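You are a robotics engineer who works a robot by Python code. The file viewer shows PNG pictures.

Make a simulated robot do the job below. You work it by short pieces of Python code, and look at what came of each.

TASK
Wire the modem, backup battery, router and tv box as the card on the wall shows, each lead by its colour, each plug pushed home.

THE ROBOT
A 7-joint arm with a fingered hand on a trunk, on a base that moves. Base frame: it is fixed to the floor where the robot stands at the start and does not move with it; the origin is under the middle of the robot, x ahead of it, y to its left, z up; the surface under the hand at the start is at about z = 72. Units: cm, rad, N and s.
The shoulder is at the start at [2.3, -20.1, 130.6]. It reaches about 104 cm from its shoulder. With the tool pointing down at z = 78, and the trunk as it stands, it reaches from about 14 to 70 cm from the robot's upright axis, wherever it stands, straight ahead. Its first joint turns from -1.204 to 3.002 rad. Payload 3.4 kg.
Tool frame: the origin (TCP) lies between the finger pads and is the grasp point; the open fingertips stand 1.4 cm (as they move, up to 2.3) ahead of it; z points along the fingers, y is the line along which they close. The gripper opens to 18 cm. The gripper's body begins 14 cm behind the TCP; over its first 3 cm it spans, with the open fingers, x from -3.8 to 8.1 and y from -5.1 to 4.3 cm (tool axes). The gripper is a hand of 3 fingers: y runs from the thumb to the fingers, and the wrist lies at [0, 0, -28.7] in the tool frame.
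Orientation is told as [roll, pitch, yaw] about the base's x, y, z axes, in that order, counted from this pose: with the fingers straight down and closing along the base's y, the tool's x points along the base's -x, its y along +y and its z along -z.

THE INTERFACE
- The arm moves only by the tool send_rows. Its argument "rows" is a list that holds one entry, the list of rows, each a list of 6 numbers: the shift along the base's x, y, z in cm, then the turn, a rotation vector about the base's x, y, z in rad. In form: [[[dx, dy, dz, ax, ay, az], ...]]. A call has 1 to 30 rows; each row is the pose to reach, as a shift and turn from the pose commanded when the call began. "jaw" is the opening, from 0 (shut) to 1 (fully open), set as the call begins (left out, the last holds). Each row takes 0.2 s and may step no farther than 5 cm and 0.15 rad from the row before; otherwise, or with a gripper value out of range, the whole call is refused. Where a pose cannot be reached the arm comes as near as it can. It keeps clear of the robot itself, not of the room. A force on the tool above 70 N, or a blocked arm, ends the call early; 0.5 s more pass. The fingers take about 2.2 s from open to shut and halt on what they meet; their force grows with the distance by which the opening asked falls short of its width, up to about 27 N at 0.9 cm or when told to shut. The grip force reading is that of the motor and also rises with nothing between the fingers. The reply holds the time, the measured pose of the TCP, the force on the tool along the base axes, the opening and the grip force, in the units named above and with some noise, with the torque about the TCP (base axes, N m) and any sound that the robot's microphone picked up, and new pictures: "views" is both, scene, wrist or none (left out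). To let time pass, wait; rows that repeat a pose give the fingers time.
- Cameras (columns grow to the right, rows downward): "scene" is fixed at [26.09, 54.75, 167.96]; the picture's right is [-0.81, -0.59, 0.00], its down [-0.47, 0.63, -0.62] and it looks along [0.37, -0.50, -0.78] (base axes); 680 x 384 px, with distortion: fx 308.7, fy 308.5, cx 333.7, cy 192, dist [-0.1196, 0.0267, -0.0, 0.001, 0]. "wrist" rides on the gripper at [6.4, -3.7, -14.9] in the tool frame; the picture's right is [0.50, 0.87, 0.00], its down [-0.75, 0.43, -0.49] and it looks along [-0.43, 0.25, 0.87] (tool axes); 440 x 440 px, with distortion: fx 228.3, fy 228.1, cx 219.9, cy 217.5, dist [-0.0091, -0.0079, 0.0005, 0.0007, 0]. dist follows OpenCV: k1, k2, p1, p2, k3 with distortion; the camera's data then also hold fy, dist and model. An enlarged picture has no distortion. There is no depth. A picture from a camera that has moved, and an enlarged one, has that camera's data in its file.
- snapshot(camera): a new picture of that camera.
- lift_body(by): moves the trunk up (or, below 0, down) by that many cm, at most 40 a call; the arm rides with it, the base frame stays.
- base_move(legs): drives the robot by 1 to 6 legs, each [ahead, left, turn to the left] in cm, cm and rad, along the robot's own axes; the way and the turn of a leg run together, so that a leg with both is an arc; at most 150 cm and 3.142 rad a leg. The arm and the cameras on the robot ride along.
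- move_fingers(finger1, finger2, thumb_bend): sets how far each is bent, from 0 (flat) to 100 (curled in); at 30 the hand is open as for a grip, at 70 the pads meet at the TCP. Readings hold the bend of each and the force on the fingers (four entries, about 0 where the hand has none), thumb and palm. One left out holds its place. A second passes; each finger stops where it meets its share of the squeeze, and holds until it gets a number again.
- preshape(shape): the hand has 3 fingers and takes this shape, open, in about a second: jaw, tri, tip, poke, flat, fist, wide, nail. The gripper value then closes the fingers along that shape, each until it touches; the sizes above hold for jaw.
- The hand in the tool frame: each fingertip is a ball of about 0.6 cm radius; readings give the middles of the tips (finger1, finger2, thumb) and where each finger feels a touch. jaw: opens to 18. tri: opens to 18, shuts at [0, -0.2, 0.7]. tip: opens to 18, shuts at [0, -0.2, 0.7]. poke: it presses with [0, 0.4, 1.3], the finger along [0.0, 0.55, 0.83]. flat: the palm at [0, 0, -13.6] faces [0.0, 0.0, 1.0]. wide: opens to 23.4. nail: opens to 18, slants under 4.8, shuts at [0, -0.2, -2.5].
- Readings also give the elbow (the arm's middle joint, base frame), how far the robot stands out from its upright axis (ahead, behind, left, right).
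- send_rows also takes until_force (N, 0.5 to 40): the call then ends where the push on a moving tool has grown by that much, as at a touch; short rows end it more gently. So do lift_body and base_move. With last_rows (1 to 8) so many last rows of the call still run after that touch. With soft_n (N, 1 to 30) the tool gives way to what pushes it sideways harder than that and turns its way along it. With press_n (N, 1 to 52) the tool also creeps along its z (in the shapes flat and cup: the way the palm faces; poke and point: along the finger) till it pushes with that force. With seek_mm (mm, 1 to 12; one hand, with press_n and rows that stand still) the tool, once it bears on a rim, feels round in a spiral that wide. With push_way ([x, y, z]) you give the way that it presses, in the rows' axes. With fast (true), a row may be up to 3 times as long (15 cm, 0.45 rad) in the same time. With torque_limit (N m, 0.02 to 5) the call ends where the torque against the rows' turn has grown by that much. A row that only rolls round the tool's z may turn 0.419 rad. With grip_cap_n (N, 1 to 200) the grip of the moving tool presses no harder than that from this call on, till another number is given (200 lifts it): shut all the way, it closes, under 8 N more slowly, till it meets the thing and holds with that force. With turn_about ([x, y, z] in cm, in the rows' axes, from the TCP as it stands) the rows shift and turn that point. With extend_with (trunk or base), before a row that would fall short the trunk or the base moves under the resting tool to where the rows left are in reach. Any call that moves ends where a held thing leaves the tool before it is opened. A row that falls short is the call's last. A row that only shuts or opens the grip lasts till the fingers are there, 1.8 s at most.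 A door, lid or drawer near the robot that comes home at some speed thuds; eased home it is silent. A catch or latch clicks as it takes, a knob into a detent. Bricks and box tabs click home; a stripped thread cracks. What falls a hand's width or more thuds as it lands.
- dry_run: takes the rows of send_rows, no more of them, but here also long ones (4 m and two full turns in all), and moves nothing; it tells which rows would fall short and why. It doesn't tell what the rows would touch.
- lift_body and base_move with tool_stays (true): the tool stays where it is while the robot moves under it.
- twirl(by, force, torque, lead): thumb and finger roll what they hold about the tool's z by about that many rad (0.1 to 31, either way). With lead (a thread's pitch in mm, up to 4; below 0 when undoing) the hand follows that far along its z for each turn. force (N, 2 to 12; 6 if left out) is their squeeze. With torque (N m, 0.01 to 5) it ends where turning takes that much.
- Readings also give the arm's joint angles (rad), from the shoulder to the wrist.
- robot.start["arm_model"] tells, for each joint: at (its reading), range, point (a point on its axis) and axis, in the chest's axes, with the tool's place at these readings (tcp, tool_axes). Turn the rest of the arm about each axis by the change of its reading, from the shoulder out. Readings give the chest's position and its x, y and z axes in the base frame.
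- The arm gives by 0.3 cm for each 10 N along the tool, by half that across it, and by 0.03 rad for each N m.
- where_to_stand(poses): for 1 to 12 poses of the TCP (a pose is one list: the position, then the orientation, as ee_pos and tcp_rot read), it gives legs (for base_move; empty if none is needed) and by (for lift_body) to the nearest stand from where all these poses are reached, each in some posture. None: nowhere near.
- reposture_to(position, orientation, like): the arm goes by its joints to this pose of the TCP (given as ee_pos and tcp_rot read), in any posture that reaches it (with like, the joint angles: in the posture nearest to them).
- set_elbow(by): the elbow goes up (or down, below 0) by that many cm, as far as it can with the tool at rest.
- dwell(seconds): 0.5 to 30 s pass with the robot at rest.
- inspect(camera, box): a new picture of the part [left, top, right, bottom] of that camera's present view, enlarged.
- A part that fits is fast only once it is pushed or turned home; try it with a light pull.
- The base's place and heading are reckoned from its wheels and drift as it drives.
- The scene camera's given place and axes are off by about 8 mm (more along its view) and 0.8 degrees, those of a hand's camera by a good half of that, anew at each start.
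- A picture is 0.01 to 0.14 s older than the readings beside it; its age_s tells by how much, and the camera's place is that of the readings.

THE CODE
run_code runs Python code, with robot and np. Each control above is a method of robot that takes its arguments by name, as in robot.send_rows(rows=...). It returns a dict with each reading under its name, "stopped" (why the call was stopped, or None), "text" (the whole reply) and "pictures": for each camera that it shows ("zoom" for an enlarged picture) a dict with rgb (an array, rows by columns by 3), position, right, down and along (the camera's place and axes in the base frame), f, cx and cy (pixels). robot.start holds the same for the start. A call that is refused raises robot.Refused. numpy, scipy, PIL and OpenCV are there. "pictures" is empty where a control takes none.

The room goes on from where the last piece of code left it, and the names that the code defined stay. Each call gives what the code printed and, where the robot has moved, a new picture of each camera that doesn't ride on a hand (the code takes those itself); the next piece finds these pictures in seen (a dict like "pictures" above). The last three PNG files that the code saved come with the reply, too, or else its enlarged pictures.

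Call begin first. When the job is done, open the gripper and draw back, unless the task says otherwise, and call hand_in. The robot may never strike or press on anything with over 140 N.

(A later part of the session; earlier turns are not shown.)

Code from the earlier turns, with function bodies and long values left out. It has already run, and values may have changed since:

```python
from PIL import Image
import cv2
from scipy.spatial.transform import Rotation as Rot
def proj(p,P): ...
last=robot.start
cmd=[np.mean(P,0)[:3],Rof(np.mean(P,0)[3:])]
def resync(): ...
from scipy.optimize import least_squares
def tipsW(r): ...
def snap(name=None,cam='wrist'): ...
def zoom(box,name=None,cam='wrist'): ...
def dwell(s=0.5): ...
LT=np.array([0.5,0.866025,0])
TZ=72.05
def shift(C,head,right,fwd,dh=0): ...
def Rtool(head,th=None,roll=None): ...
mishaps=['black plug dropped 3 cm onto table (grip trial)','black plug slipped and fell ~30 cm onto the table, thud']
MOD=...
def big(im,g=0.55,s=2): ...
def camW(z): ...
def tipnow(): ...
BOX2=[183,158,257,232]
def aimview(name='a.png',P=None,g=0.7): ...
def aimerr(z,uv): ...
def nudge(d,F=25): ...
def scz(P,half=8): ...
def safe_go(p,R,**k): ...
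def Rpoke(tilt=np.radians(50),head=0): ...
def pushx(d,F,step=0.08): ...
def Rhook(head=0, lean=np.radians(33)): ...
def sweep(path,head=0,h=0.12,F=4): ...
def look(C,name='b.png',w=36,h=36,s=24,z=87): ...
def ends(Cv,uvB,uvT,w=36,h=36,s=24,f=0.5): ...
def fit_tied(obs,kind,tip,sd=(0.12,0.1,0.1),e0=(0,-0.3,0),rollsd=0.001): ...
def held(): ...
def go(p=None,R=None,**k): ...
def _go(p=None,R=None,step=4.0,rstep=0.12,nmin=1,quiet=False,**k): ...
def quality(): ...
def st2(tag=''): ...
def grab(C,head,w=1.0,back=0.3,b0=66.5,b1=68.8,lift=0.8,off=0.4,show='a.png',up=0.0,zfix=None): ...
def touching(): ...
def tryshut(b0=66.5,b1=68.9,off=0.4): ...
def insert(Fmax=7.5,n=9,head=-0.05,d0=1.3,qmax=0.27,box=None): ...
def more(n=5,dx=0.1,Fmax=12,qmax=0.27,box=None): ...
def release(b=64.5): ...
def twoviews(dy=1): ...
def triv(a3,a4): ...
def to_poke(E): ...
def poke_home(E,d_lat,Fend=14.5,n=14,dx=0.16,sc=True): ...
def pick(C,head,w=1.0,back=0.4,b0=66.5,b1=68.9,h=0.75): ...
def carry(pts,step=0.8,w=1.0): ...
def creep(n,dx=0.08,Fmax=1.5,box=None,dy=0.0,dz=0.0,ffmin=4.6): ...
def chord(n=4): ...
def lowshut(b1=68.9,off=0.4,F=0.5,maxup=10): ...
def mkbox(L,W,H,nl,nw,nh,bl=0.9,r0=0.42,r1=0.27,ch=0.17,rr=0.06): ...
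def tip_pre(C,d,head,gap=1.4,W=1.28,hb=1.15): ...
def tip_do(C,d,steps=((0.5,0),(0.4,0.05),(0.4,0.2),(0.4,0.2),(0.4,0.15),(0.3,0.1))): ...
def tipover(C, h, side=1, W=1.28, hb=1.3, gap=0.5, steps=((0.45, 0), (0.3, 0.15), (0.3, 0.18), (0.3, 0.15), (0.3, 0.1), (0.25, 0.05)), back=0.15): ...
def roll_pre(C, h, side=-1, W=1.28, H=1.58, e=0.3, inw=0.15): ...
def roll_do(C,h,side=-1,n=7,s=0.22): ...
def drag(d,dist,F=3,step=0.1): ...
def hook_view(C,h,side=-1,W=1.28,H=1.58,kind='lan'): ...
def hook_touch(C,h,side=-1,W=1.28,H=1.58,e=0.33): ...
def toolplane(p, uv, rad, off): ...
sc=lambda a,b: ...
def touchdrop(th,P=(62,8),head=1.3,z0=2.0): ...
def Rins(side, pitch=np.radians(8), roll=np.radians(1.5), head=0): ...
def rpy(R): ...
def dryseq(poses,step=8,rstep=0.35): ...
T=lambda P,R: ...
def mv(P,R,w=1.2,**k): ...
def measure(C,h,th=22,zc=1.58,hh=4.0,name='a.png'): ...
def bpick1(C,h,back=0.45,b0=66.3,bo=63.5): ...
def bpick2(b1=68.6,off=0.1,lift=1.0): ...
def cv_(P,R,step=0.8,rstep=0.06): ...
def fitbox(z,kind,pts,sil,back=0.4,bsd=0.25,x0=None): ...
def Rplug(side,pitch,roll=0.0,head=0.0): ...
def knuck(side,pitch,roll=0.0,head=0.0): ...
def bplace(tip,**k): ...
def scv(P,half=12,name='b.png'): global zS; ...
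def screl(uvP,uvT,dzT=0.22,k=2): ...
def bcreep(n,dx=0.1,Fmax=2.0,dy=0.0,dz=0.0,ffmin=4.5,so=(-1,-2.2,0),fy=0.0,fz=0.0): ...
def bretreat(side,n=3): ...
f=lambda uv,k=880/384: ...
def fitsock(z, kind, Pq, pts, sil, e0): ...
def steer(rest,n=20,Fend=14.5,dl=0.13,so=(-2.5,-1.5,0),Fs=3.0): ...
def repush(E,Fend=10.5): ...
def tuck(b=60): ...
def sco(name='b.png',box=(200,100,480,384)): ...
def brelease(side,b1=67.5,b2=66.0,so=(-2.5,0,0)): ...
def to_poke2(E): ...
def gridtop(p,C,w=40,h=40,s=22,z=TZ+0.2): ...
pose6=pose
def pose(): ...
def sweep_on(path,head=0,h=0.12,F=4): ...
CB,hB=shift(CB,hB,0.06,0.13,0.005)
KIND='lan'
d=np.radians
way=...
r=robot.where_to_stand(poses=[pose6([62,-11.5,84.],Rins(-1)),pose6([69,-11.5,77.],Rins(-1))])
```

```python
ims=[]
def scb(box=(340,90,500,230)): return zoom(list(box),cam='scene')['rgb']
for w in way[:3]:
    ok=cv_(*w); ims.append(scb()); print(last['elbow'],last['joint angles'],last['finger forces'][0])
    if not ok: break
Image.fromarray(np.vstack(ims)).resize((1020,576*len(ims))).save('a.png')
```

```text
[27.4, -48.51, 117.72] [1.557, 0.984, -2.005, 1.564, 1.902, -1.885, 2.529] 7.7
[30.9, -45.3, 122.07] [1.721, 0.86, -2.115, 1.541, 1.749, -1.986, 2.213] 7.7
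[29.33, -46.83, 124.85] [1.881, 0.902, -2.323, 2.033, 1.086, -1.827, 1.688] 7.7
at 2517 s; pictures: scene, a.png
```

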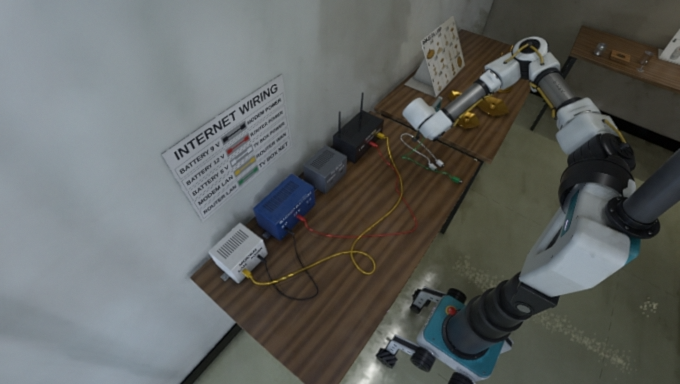

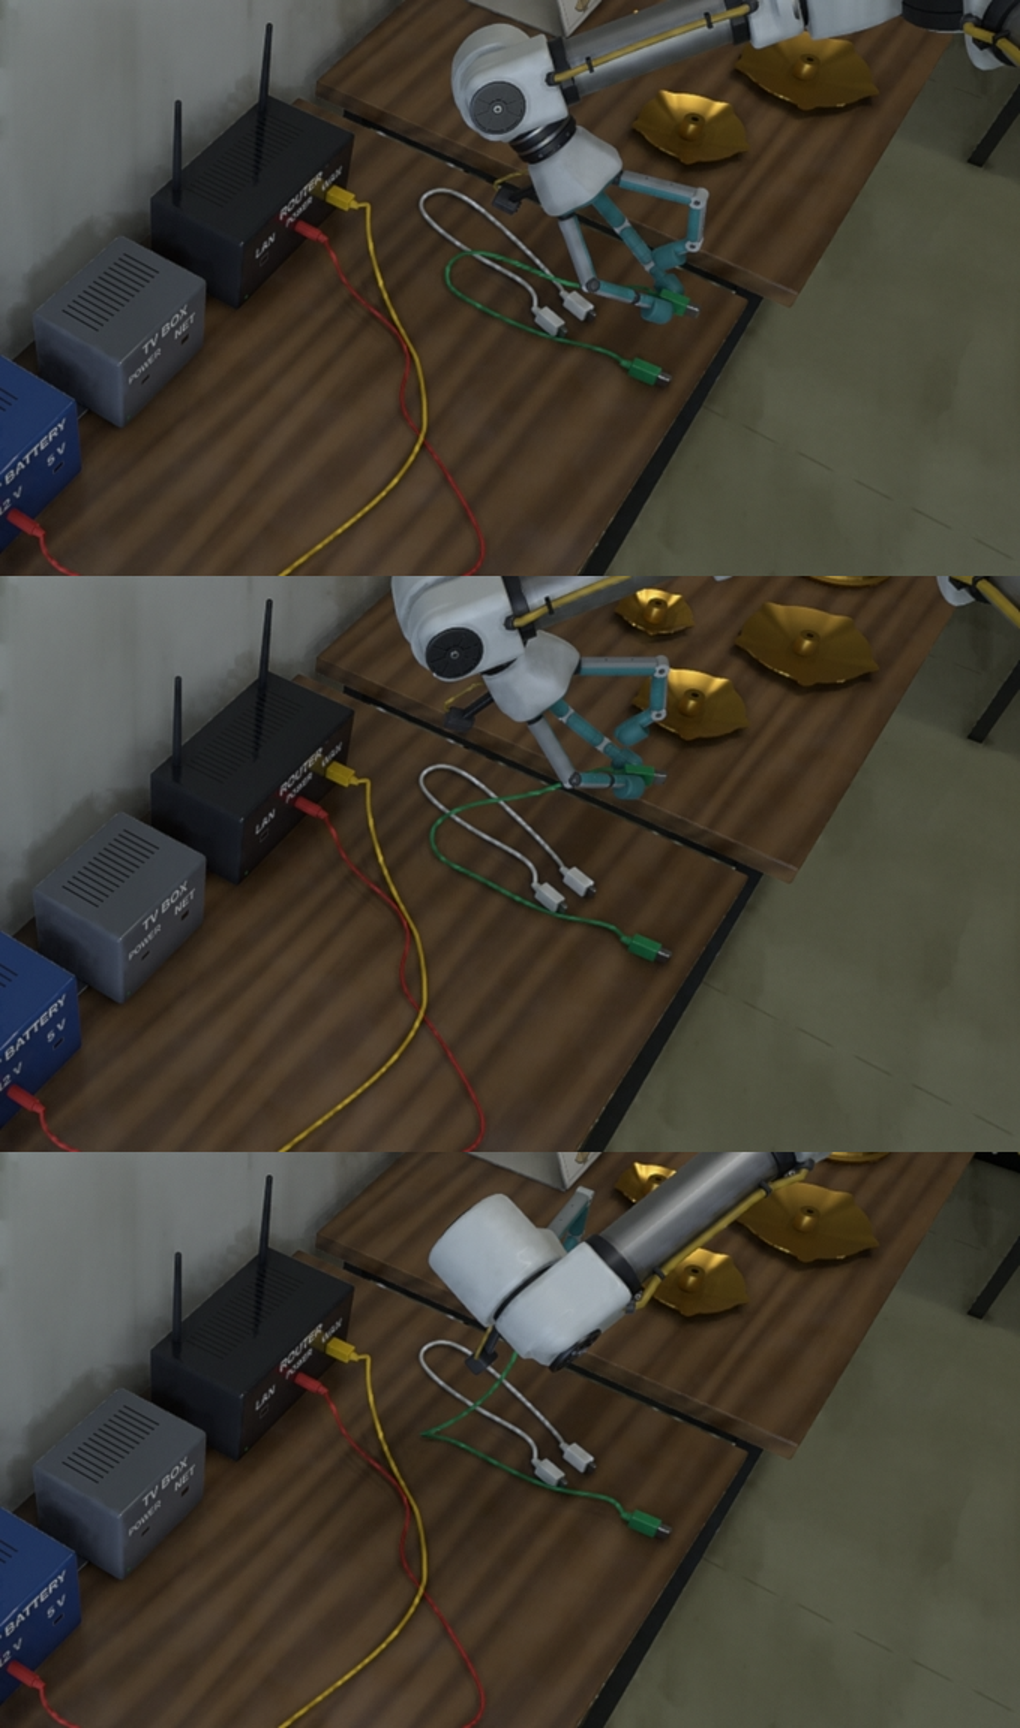

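```python
ims=[]
for w in way[3:]+[(np.array([62,-11.5,84.]),Rtool(0))]:
    ok=cv_(*w); ims.append(scb((320,90,500,250))); print(last['elbow'],last['joint angles'],last['finger forces'][0])
    if not ok: break
Image.fromarray(np.vstack(ims)).resize((1020,576*len(ims))).save('a.png')
for s in (1,-1): dryseq([T(np.array([63,-11.5,84.]),Rins(s)),T(np.array([63,-11.5,78.]),Rins(s)),T(np.array([70,-11.5,77.]),Rins(s))],step=4,rstep=0.2)
```

```text
[24.51, -50.45, 119.75] [1.667, 1.075, -2.178, 2.236, 0.389, -1.546, 1.098] 7.6
[22.46, -51.4, 117.26] [1.538, 1.129, -2.126, 2.253, 0.086, -1.051, 0.709] 7.6
[30.87, -44.78, 114.18] [1.452, 0.843, -2.077, 2.217, 0.108, -1.274, 0.822] 7.6
12 rows: every row is in reach

12 rows: every row is in reach
at 2534 s; pictures: scene, a.png
```

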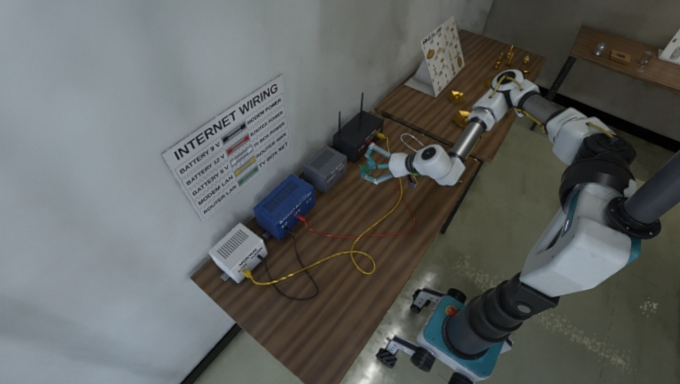

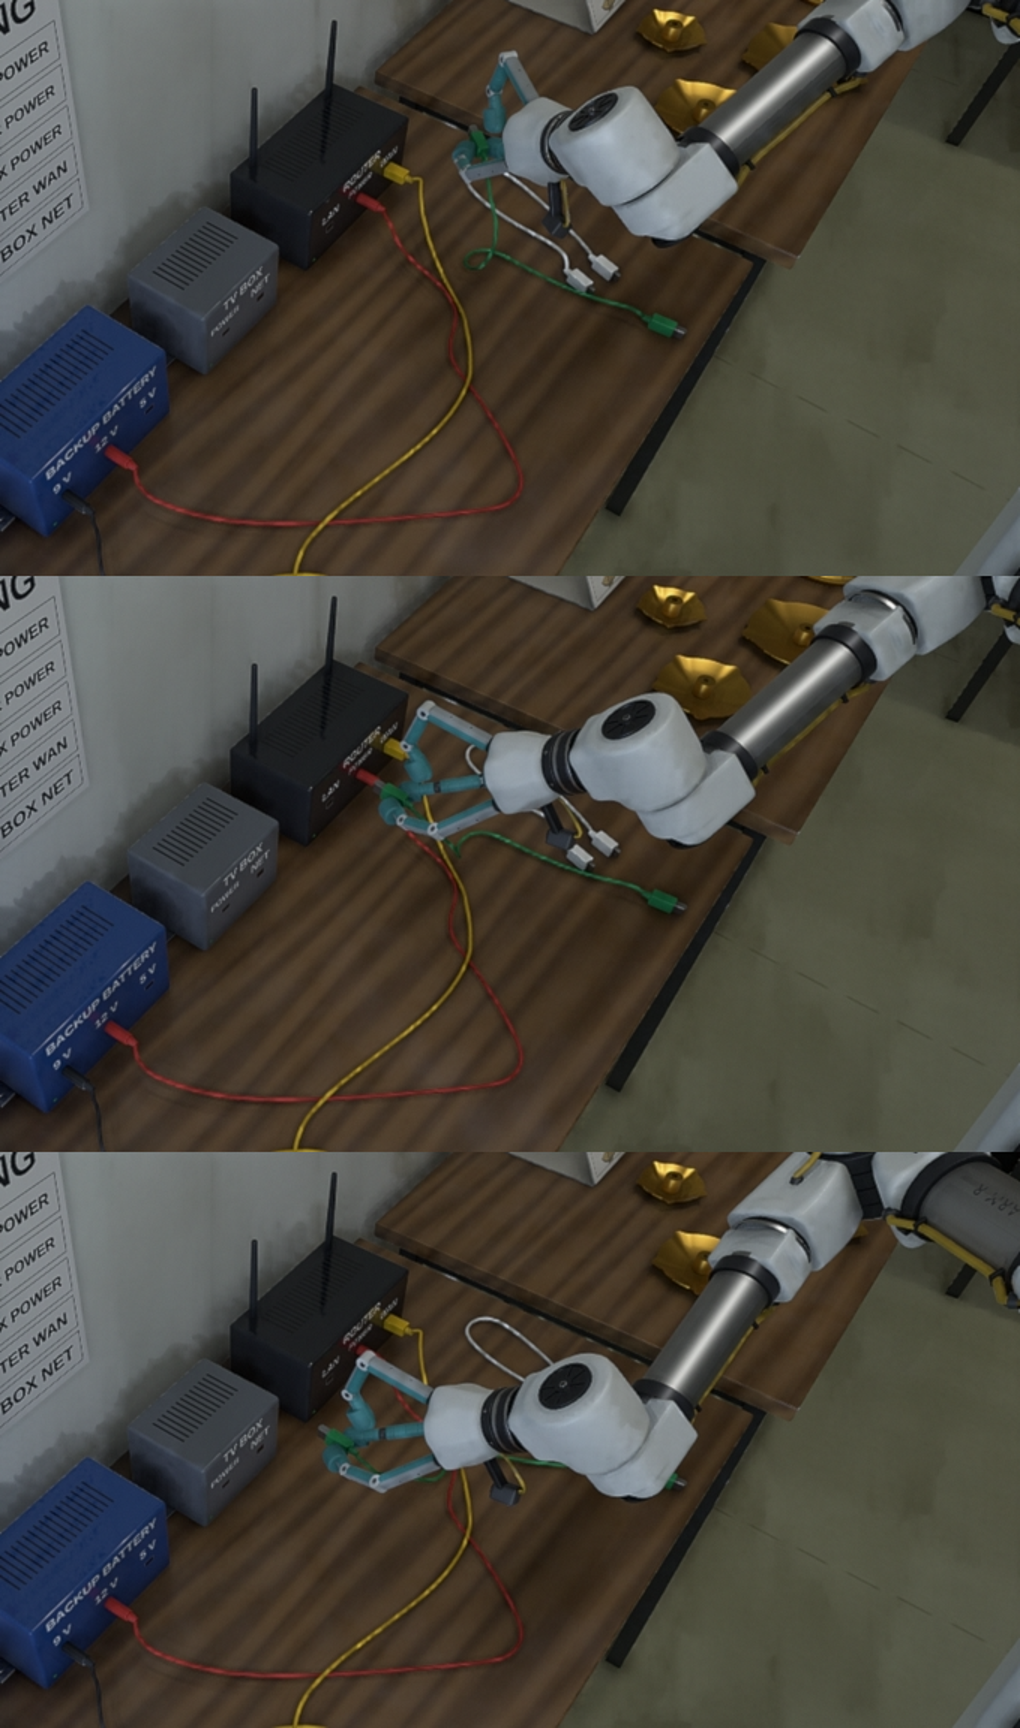

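```python
ims=[]
for w in [(np.array([65,-2,83.]),Rtool(d(10))),(np.array([60,-11.5,85.]),Rtool(0)),(np.array([61,-11.5,85.]),Rins(1))]:
    ok=cv_(*w); ims.append(scb((300,110,480,270))); print(last['elbow'],last['joint angles'],last['finger forces'][0])
    if not ok: break
Image.fromarray(np.vstack(ims)).resize((1020,576*len(ims))).save('a.png')
Image.fromarray(big(snap()['rgb'],0.9)).save('b.png')
```

```text
[35.05, -39.57, 113.46] [1.45, 0.661, -2.059, 2.068, 0.14, -1.154, 0.756] 7.5
[30.21, -45.31, 114.59] [1.452, 0.86, -2.087, 2.281, 0.093, -1.323, 0.826] 7.6
[15.9, -19.83, 84.36] [0.33, 0.11, -0.941, 1.532, -1.162, -1.611, -1.145] 7.2
at 2553 s; pictures: scene, a.png, b.png
```

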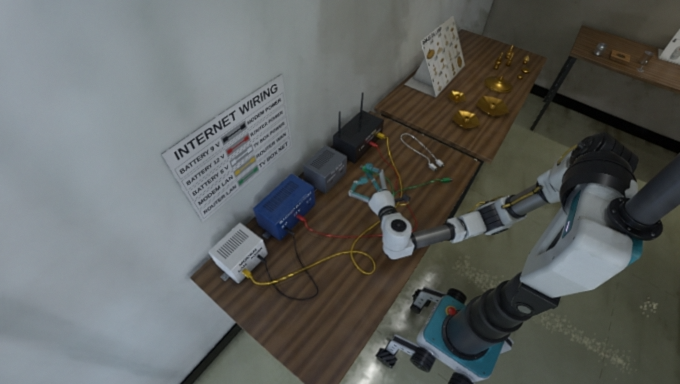

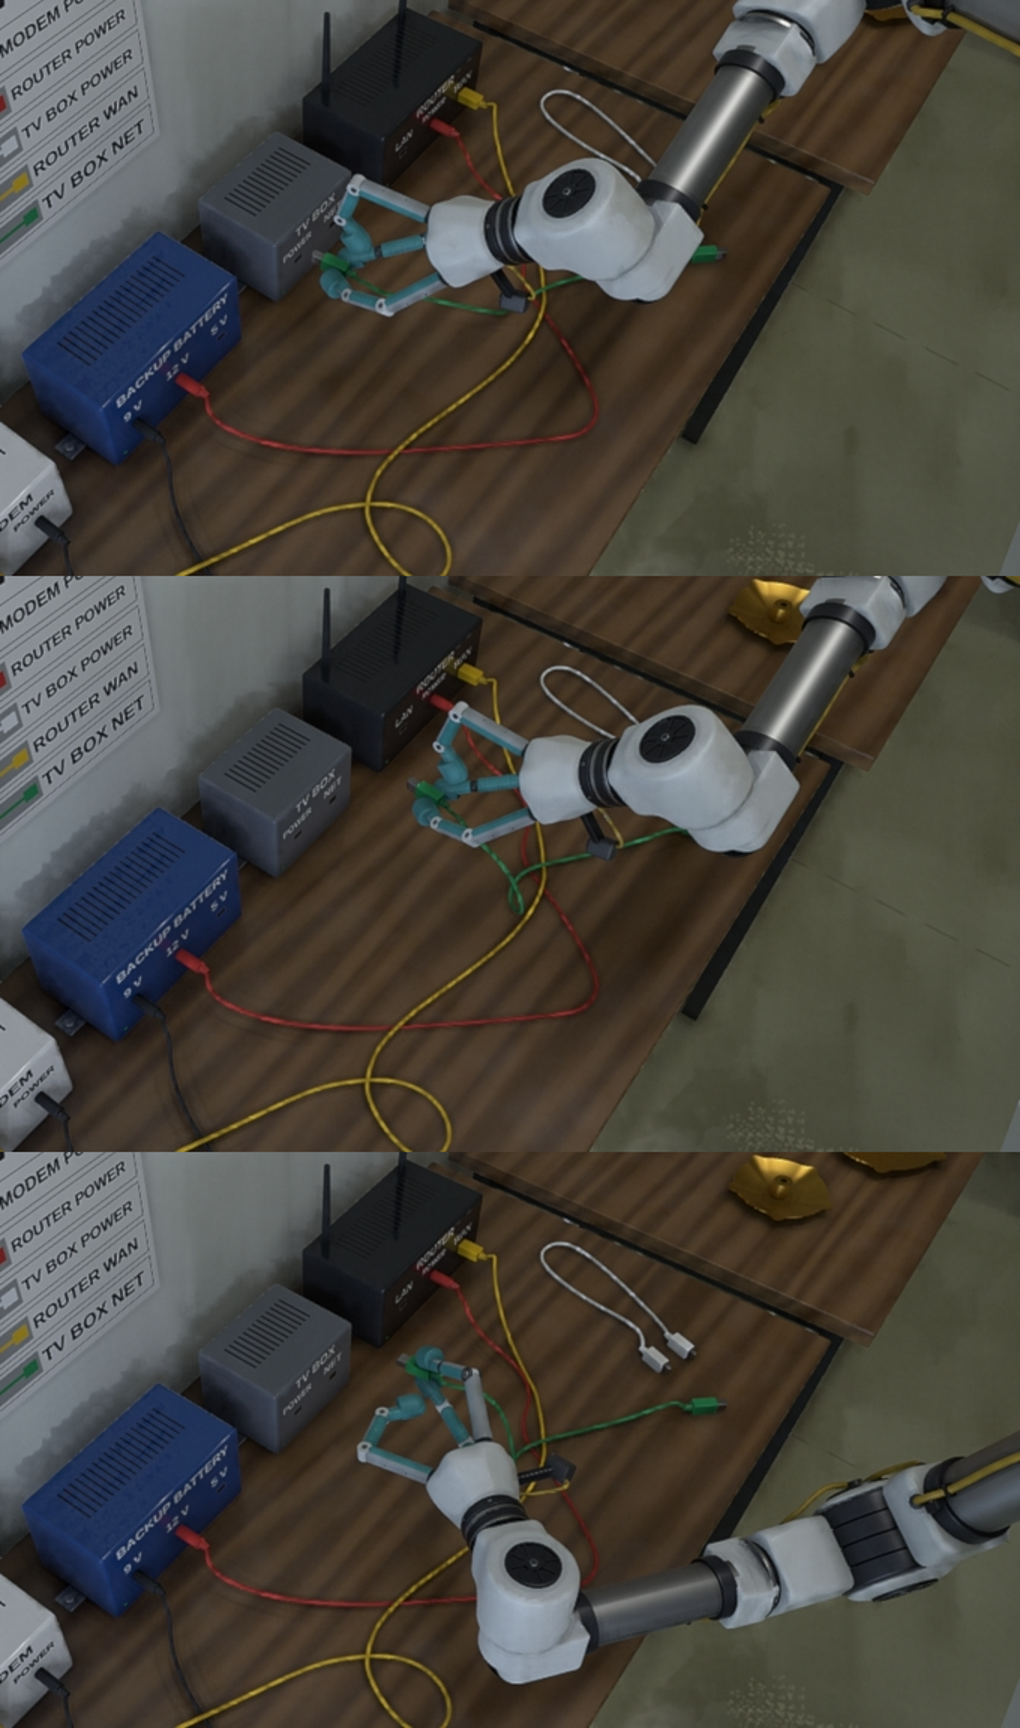

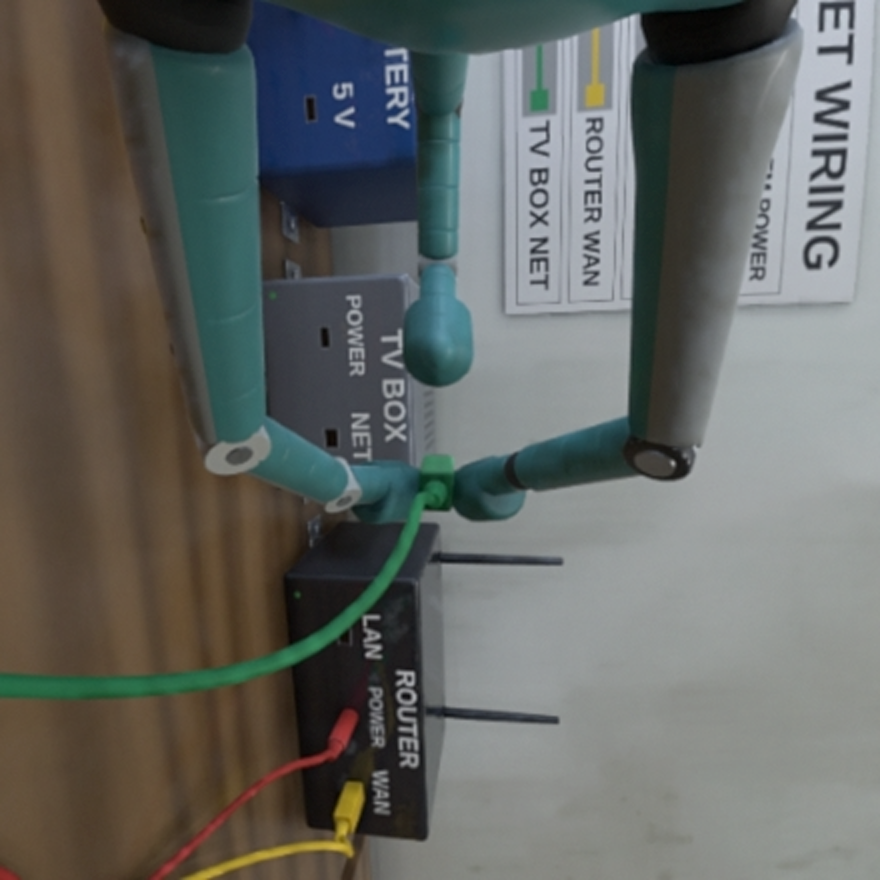

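```python
cv_(np.array([64.5,-11.5,82.]),Rins(1)); print(last['elbow'],last['joint angles'])
cv_(np.array([65,-11.5,79.]),Rins(1)); print(last['elbow'],last['joint angles']); dwell(); resync(); chord(2)
zB=zoom(BOX2); Image.fromarray(big(zB['rgb'],0.7)).save('a.png'); print(BOX2)
sco(box=(300,130,480,290))
```

```text
[17.6, -18.74, 85.15] [0.379, 0.084, -0.927, 1.37, -1.14, -1.546, -1.051]
[17.82, -18.31, 84.74] [0.38, 0.072, -0.932, 1.272, -1.147, -1.517, -0.967]
chord 1.34 skew -0.03 touch z 0.68 0.71 ff 7.3 7.2
[183, 158, 257, 232]
at 2558 s; pictures: scene, a.png, b.png
```

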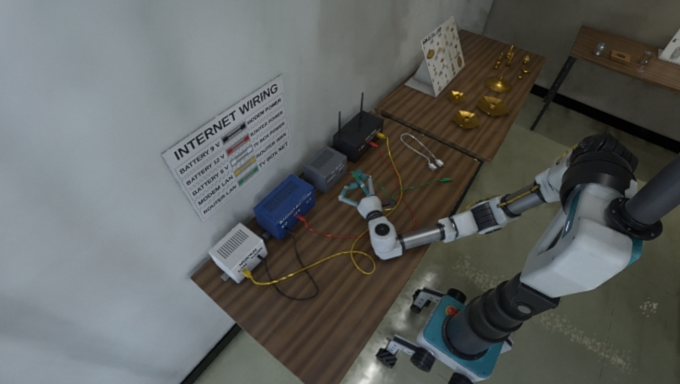

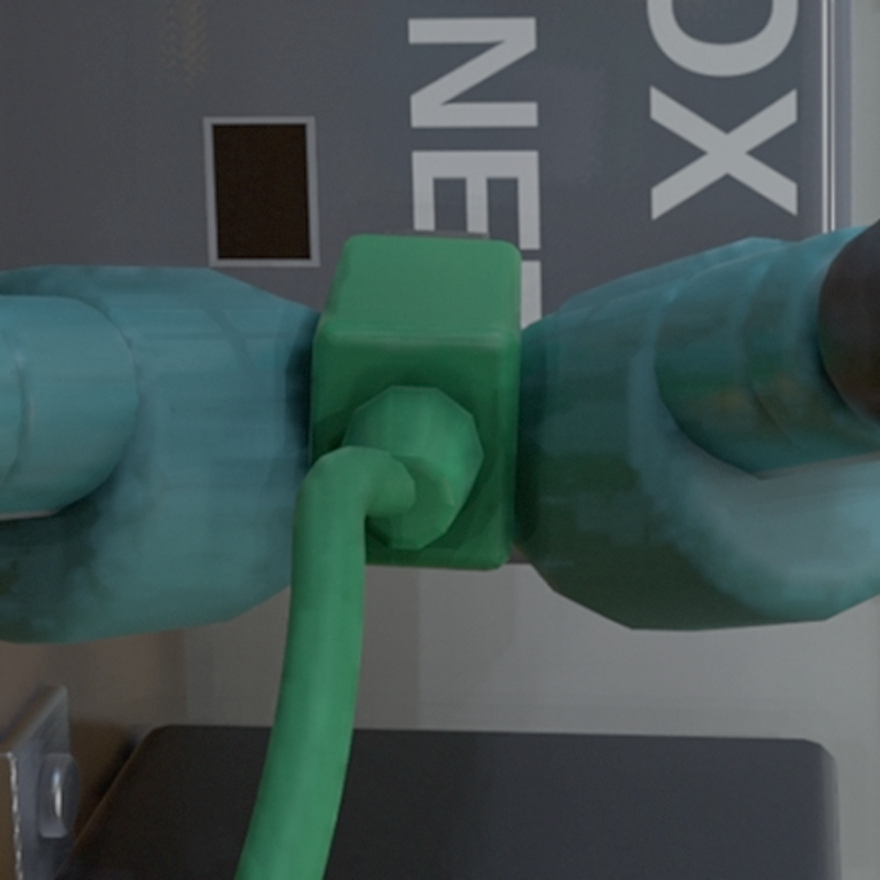

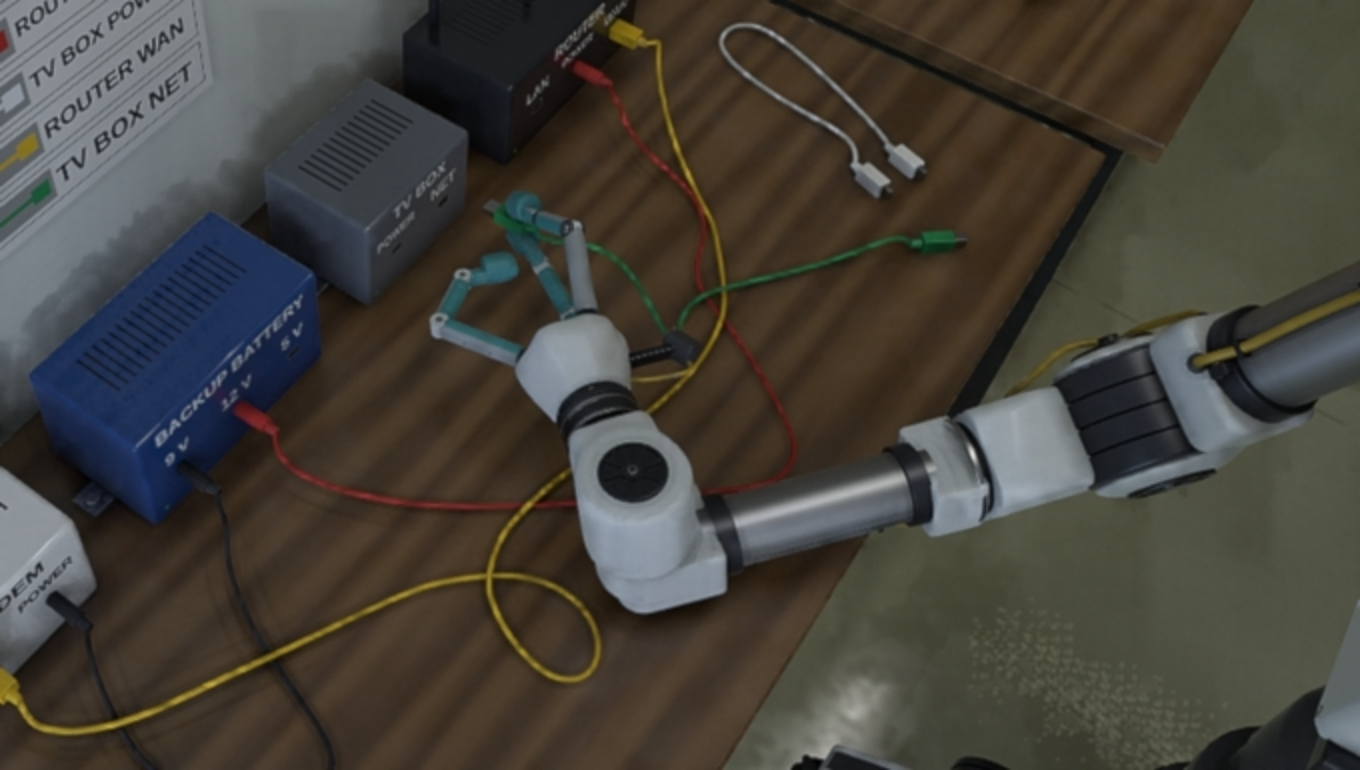

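```python
HC,HR=fitbox(zB,KIND,[((-1.4,0,0),(413,450)),((-2.32,0,0),(408,499))],[('body',(400,235)),('body',(490,238)),('body',(520,280)),('body',(517,450)),('body',(513,540)),('body',(480,569)),('body',(400,566)),('body',(312,400)),('body',(329,285)),('nose',(450,232))],back=0.35,bsd=0.06)
SIDE=1; PITCH=d(7.5); PROLL=d(1.5); HEAD=0.0; print(knuck(SIDE,PITCH,PROLL))
PORT=np.array([72.3,-11.5,76.68]); PORT=aimerr(zB,(261,191))
aimview('a.png')
zz=zoom([350,210,430,280],cam='scene'); im=zz['rgb'].copy(); W=cmd[0]+cmd[1]@np.array([0,0,-28.7]); print(W)
for k in range(-10,7,2):
    u,v=proj(zz,W+[0,0,k]); cv2.circle(im,(int(u),int(v)),2,(255,0,0) if k else (255,255,0),-1)
Image.fromarray(cv2.resize(im,None,fx=2,fy=2)).save('b.png')
```

```text
in hand: offset [ 0.43 -0.04  0.14] roll,pitch,yaw [0.035, -0.002, -0.034] res [-0.1, 0.3, 0.0, 2.1, -0.5, -0.2, -0.7, -0.4, -0.5, -1.6, -1.4, -0.5, -1.2, -0.1, -1.3, -0.4, -0.1] sd [0.055, 0.014, 0.016, 0.017, 0.005, 0.01]
0.7
port [ 72.3  -11.05  76.58] minus tip [ 4.11  0.15 -2.15]
[42.75  7.42 82.85]
at 2558 s; pictures: a.png, b.png
```

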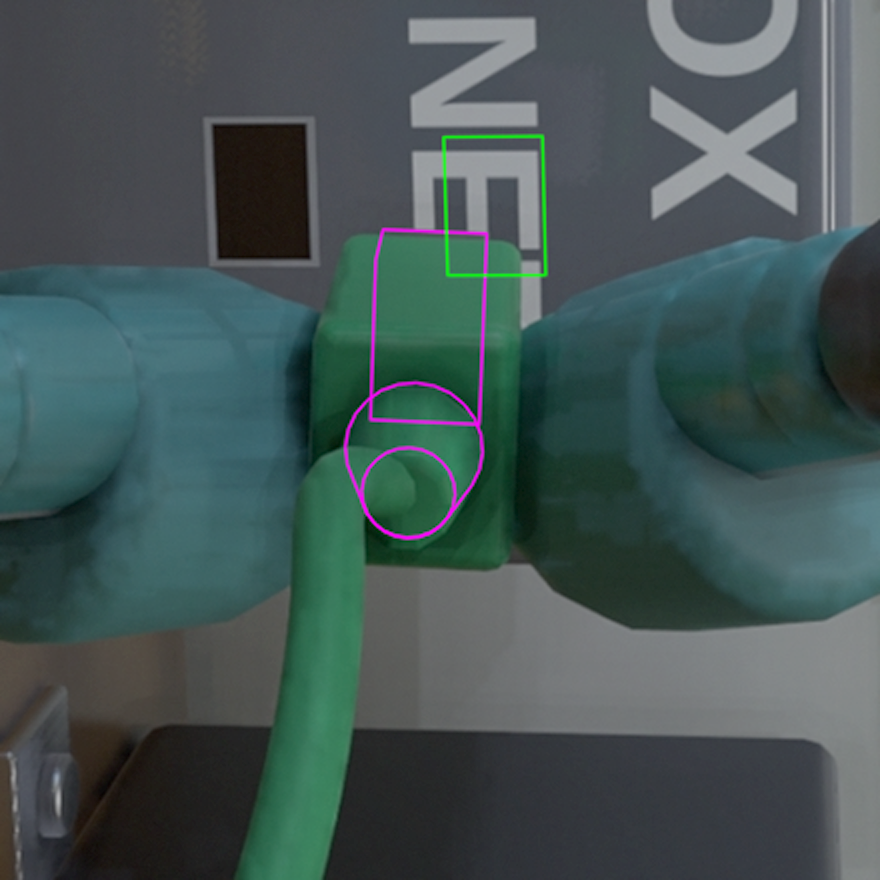

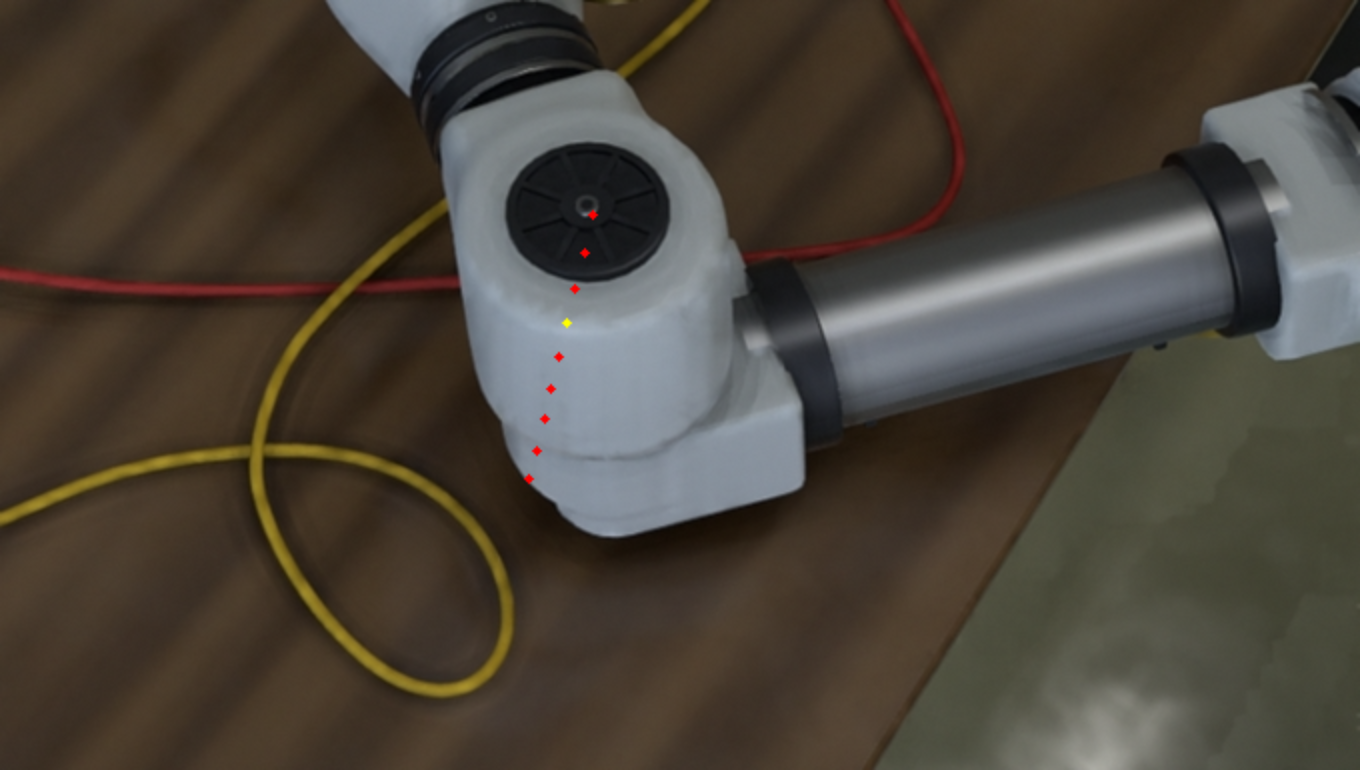

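```python
zz=zoom([300,130,480,290],cam='scene')
def rayof(p,u,v):
    r=np.array(p['along'])+np.array(p['right'])*(u-p['cx'])/p['f']+np.array(p['down'])*(v-p['cy'])/p['f']; return np.array(p['position'],float),r/np.linalg.norm(r)
n=cmd[1]@LT; out=[]
for uv in [(487,208),(437,325),(463,275),(505,266)]:
    o,r=rayof(zz,uv[0]/2,uv[1]/2); t=((cmd[0]-o)@n)/(r@n); out.append(o+t*r)
print(np.array(out)-out[0], out[0]-tipnow(), tipsW(last)[1]-tipnow())
```

```text
[[ 0.    0.    0.  ]
 [-4.21 13.1   1.01]
 [-2.81  7.55  0.64]
 [-5.09  4.97  0.89]] [-0.07 -2.53 -0.2 ] [-5.86  4.76  0.92]
at 2558 s; pictures: 3772_zoom.png
```

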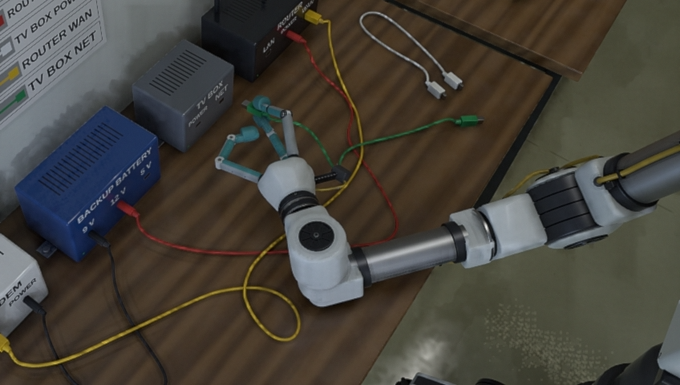

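```python
bplace(PORT+[-3,0,.5]); dwell(); print(last['mean force'],last['elbow']); bplace(PORT+[-1.3,0,0],step=0.4); dwell(); print(last['mean force'],last['elbow'],last['finger forces'],tipnow()-PORT)
zA=aimview('a.png'); scv(PORT+[-1,-2.0,0],7)
```

```text
STOP stopped in row 3: the arm was blocked (forearm on something outside); the commanded pose i
[0.28, -0.12, 0.09] [18.85, -17.18, 85.47]
STOP stopped in row 8: the arm was blocked (forearm on something outside); the commanded pose i
[-0.2, 0.14, -0.35] [20.09, -16.29, 85.99] [7.2, 0.0, 0.0, 0.0, 7.2, 0.0] [-1.17  0.85  1.68]
at 2565 s; hardest press of base, trunk or arm so far: 82 N; pictures: scene, a.png, b.png
```

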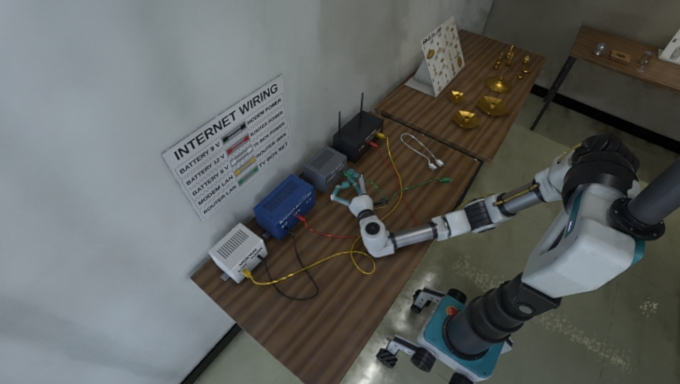

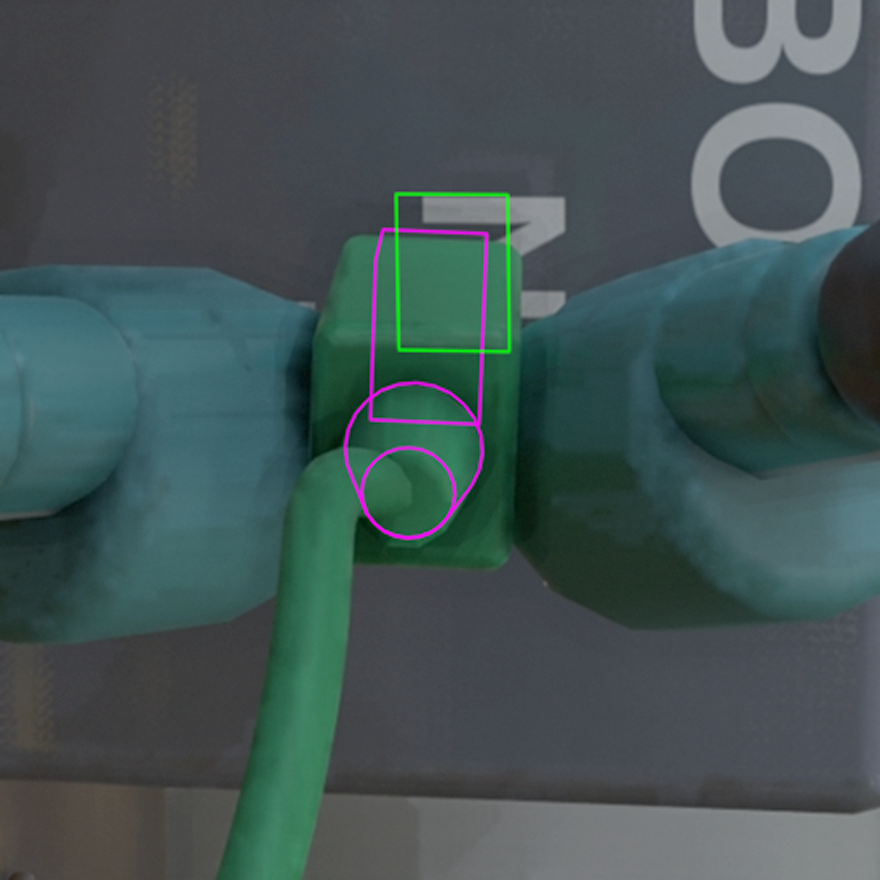

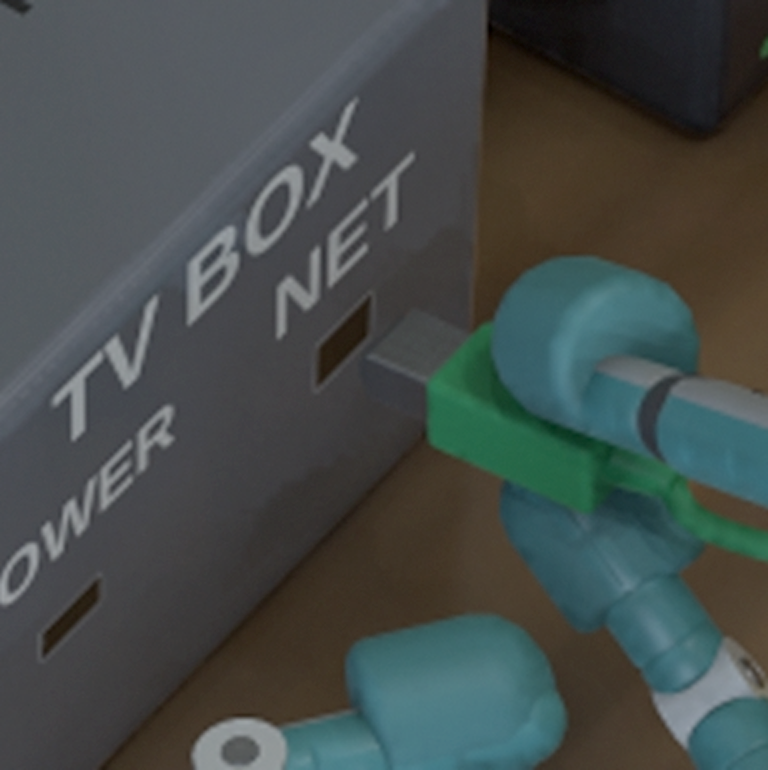

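```python
try: mishaps.append('forearm touched the table twice (82 N peak) at TV NET approach')
except Exception as e: print(e)
jblk=list(last['joint angles'])
go(cmd[0]+[-1.5,0,3],step=0.6,quiet=True); go(cmd[0]+[-4,0,3],step=0.8,quiet=True); dwell(); resync(); chord(2)
AM=robot.start['arm_model']; AT=np.array(AM['at']); AP=np.array(AM['point']); AA=np.array(AM['axis']); AA/=np.linalg.norm(AA,axis=1)[:,None]; RG=np.array(AM['range'])
def fk(q,ch=None):
    cp,ca=ch if ch is not None else (np.array(last['chest position']),np.array(last['chest axes']))
    R=ca.T.copy(); t=cp.copy(); Ps=[];As=[]
    for i in range(7):
        Ps.append(R@AP[i]+t); As.append(R@AA[i])
        Q=Rot.from_rotvec(AA[i]*(q[i]-AT[i])).as_matrix(); t=t+R@(AP[i]-Q@AP[i]); R=R@Q
    return R@np.array(AM['tcp'])+t,R@np.array(AM['tool_axes']).T,np.array(Ps),np.array(As)
def forearm(q,ch=None):
    p,R,Ps,As=fk(q,ch); Fp=Ps[4]+As[4]*((Ps[5]-Ps[4])@As[4]); return dict(end=Fp.round(1),start=Ps[4].round(1),wrist=Ps[5].round(1),ax6=As[5].round(2),elbow=Ps[3].round(1))
p,R,Ps,As=fk(last['joint angles']); print(p,last['ee_pos'],np.abs(R-cmd[1]).max())
print(forearm(jblk)); print(forearm(last['joint angles']))
```

```text
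chord 1.20 skew 0.07 touch z 0.68 0.73 ff 7.3 7.2
[62.19 -8.88 84.53] [62.18, -9.48, 84.27] 0.0073971491081814555
{'end': array([44.1,  8.4, 75.6]), 'start': array([28. , -8.9, 80.7]), 'wrist': array([45.5,  9. , 82.1]), 'ax6': array([0.21, 0.09, 0.97]), 'elbow': array([ 20.1, -15.8,  86. ])}
{'end': array([39.2,  9.3, 81.4]), 'start': array([24.3, -9.7, 81.4]), 'wrist': array([39.8,  8.8, 87.9]), 'ax6': array([ 0.1 , -0.07,  0.99]), 'elbow': array([ 16.6, -18.1,  84.6])}
at 2571 s; hardest press of base, trunk or arm so far: 82 N; pictures: scene
```

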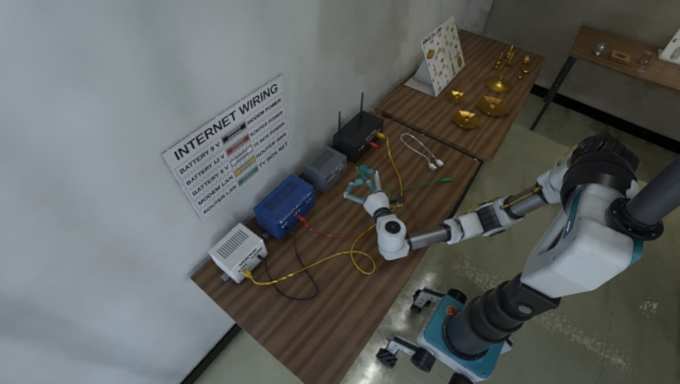

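```python
def ik(p,R,q0,ch,sw=None,w=0.02):
    def f(q):
        pp,RR,Ps,As=fk(q,ch); r=[*(pp-p),*(30*Rot.from_matrix(RR@R.T).as_rotvec())]
        if sw is not None: r.append(10*(q[2]-sw))
        return np.r_[r,w*(q-q0)]
    s=least_squares(f,np.clip(q0,RG[:,0]+0.01,RG[:,1]-0.01),bounds=(RG[:,0],RG[:,1])); return s.x,np.abs(s.fun[:6]).max()
Rf=Rplug(SIDE,PITCH,PROLL,HEAD)@HR.T; pf=PORT+[0.5,0,0]-Rf@(HC+HR[:,0]*MOD[KIND]['tip'])
cp,ca=np.array(last['chest position']),np.array(last['chest axes']); print(cp)
for dy in (0,25,40,55):
    for dz in (0,10):
        ch=(cp+[0,dy,dz],ca); o=[]
        for sw in (-1.5,-1.0,-0.5,0,0.5):
            q,e=ik(pf,Rf,np.array([0.3,0.5,sw,1.2,-0.5,-0.8,-1.5]),ch,sw); f=forearm(q,ch)
            o.append('%.1f|%.0f|q6 %.2f|%s'%(f['end'][2],f['elbow'][2],q[5],'ok' if e<0.1 else 'X'))
        print(dy,dz,o)
```

```text
[  1.91   1.87 120.96]
0 0 ['74.6|92|q6 -1.70|ok', '74.2|87|q6 -1.48|ok', '74.0|85|q6 -1.20|ok', '74.0|87|q6 -0.92|ok', '72.4|87|q6 -0.87|X']
0 10 ['75.4|100|q6 -1.50|ok', '75.1|98|q6 -1.35|ok', '75.0|97|q6 -1.20|ok', '75.1|98|q6 -1.05|ok', '74.1|100|q6 -1.07|X']
25 0 ['75.0|96|q6 -1.48|ok', '74.4|91|q6 -1.30|ok', '74.1|85|q6 -1.04|ok', '74.0|83|q6 -0.68|ok', '74.3|85|q6 -0.32|ok']
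25 10 ['75.8|102|q6 -1.34|ok', '75.2|98|q6 -1.18|ok', '74.9|95|q6 -0.96|ok', '75.0|94|q6 -0.72|ok', '76.0|94|q6 -0.48|ok']
40 0 ['75.7|101|q6 -1.23|ok', '74.9|95|q6 -1.09|ok', '74.4|90|q6 -0.88|ok', '74.1|85|q6 -0.58|ok', '74.2|84|q6 -0.23|ok']
40 10 ['76.7|105|q6 -1.11|ok', '76.1|101|q6 -0.97|ok', '75.7|98|q6 -0.79|ok', '75.8|96|q6 -0.59|ok', '77.0|95|q6 -0.36|ok']
55 0 ['76.9|103|q6 -0.90|ok', '76.1|99|q6 -0.79|ok', '75.5|94|q6 -0.63|ok', '75.1|90|q6 -0.40|ok', '76.2|87|q6 -0.13|ok']
55 10 ['79.0|105|q6 -0.76|ok', '78.8|104|q6 -0.68|ok', '78.8|103|q6 -0.60|ok', '79.1|102|q6 -0.50|ok', '81.5|101|q6 0.39|X']
at 2571 s; hardest press of base, trunk or arm so far: 82 N; pictures: none, as the robot has not moved
```

```python
def lowest(q,ch=None):
    p,R,Ps,As=fk(q,ch); Fp=Ps[4]+As[4]*((Ps[5]-Ps[4])@As[4]); a=As[5]; s=np.sqrt(1-a[2]**2)
    z1=min((Ps[5]+a*6.3)[2],(Ps[5]-a*4.0)[2])-4.4*s; z2=min(Fp[2]-3.6,(Fp-a*3.5)[2]-3.7*s)
    e=Ps[3]; return round(min(z1,z2)-TZ,1)
print('blocked posture',lowest(jblk))
for dx in (0,6):
  for dy in (50,56,62,68):
    for dz in (0,5,10):
        ch=(cp+[dx,dy,dz],ca); o=[]
        for sw in (-1.5,-1.0,-0.5,0):
            q,e=ik(pf,Rf,np.array([0.3,0.5,sw,1.2,-0.5,-0.8,-1.5]),ch,sw)
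            o.append('%.1f|q4 %.2f|q7 %.1f|%s'%(lowest(q,ch),q[3],q[6],'ok' if e<0.1 else 'X'))
        print(dx,dy,dz,o)
```

```text
blocked posture -0.7
0 50 0 ['-0.8|q4 1.11|q7 -0.3|ok', '-1.5|q4 1.08|q7 -0.4|ok', '-2.1|q4 1.05|q7 -0.6|ok', '-2.3|q4 1.03|q7 -0.7|ok']
0 50 5 ['-0.1|q4 0.90|q7 -0.2|ok', '-0.8|q4 0.87|q7 -0.3|ok', '-1.4|q4 0.84|q7 -0.4|ok', '-1.4|q4 0.83|q7 -0.4|ok']
0 50 10 ['1.0|q4 0.62|q7 0.0|ok', '0.4|q4 0.58|q7 -0.1|ok', '0.2|q4 0.56|q7 -0.1|ok', '0.6|q4 0.59|q7 -0.1|ok']
0 56 0 ['-0.0|q4 0.95|q7 -0.1|ok', '-0.9|q4 0.92|q7 -0.3|ok', '-1.5|q4 0.89|q7 -0.4|ok', '-1.8|q4 0.88|q7 -0.5|ok']
0 56 5 ['1.0|q4 0.71|q7 -0.0|ok', '0.3|q4 0.68|q7 -0.1|ok', '-0.1|q4 0.66|q7 -0.2|ok', '0.2|q4 0.67|q7 -0.1|ok']
0 56 10 ['3.2|q4 0.31|q7 0.3|ok', '3.0|q4 0.28|q7 0.2|ok', '3.0|q4 0.28|q7 0.2|ok', '3.4|q4 0.34|q7 0.3|ok']
0 62 0 ['1.3|q4 0.72|q7 0.0|ok', '0.5|q4 0.69|q7 -0.1|ok', '0.1|q4 0.67|q7 -0.1|ok', '0.3|q4 0.68|q7 -0.1|ok']
0 62 5 ['3.4|q4 0.39|q7 0.3|ok', '3.1|q4 0.36|q7 0.2|ok', '3.2|q4 0.37|q7 0.3|ok', '3.7|q4 0.42|q7 0.3|ok']
0 62 10 ['4.9|q4 0.03|q7 0.6|X', '4.9|q4 0.03|q7 0.6|X', '4.9|q4 0.03|q7 0.6|X', '4.8|q4 0.09|q7 0.6|X']
0 68 0 ['3.9|q4 0.32|q7 0.4|ok', '4.0|q4 0.31|q7 0.4|ok', '3.9|q4 0.33|q7 0.4|ok', '3.3|q4 0.40|q7 0.5|ok']
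0 68 5 ['4.1|q4 0.03|q7 0.7|X', '4.1|q4 0.03|q7 0.7|X', '4.0|q4 0.04|q7 0.7|X', '3.9|q4 0.12|q7 0.7|X']
0 68 10 ['6.8|q4 0.03|q7 0.7|X', '6.8|q4 0.03|q7 0.7|X', '6.8|q4 0.04|q7 0.7|X', '6.7|q4 0.11|q7 0.7|X']
6 50 0 ['-0.6|q4 1.30|q7 -0.2|ok', '-1.4|q4 1.28|q7 -0.4|ok', '-2.0|q4 1.25|q7 -0.6|ok', '-2.3|q4 1.23|q7 -0.8|ok']
6 50 5 ['-0.0|q4 1.12|q7 -0.1|ok', '-0.9|q4 1.09|q7 -0.3|ok', '-1.5|q4 1.06|q7 -0.4|ok', '-1.8|q4 1.05|q7 -0.5|ok']
6 50 10 ['0.7|q4 0.90|q7 -0.0|ok', '-0.0|q4 0.86|q7 -0.1|ok', '-0.5|q4 0.84|q7 -0.2|ok', '-0.4|q4 0.84|q7 -0.2|ok']
6 56 0 ['0.1|q4 1.16|q7 -0.1|ok', '-0.7|q4 1.14|q7 -0.3|ok', '-1.5|q4 1.11|q7 -0.4|ok', '-2.0|q4 1.09|q7 -0.6|ok']
6 56 5 ['0.9|q4 0.96|q7 -0.0|ok', '0.0|q4 0.94|q7 -0.1|ok', '-0.6|q4 0.91|q7 -0.2|ok', '-0.8|q4 0.91|q7 -0.3|ok']
6 56 10 ['2.0|q4 0.71|q7 0.1|ok', '1.3|q4 0.68|q7 0.0|ok', '1.0|q4 0.66|q7 -0.0|ok', '1.4|q4 0.68|q7 0.1|ok']
6 62 0 ['1.2|q4 0.97|q7 0.0|ok', '0.3|q4 0.95|q7 -0.1|ok', '-0.5|q4 0.93|q7 -0.2|ok', '-0.9|q4 0.92|q7 -0.3|ok']
6 62 5 ['2.3|q4 0.75|q7 0.2|ok', '1.6|q4 0.72|q7 0.1|ok', '1.2|q4 0.70|q7 0.0|ok', '1.6|q4 0.72|q7 0.1|ok']
6 62 10 ['3.9|q4 0.39|q7 0.4|ok', '3.8|q4 0.37|q7 0.3|ok', '3.8|q4 0.38|q7 0.4|ok', '4.0|q4 0.43|q7 0.4|ok']
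6 68 0 ['3.1|q4 0.71|q7 0.2|ok', '2.4|q4 0.69|q7 0.2|ok', '2.1|q4 0.68|q7 0.1|ok', '2.8|q4 0.70|q7 0.2|ok']
6 68 5 ['3.7|q4 0.38|q7 0.5|ok', '3.8|q4 0.37|q7 0.5|ok', '3.7|q4 0.38|q7 0.5|ok', '3.2|q4 0.45|q7 0.6|ok']
6 68 10 ['3.9|q4 0.03|q7 0.7|X', '3.9|q4 0.03|q7 0.8|X', '3.9|q4 0.04|q7 0.8|X', '3.8|q4 0.10|q7 0.8|X']
at 2571 s; hardest press of base, trunk or arm so far: 82 N; pictures: none, as the robot has not moved
```

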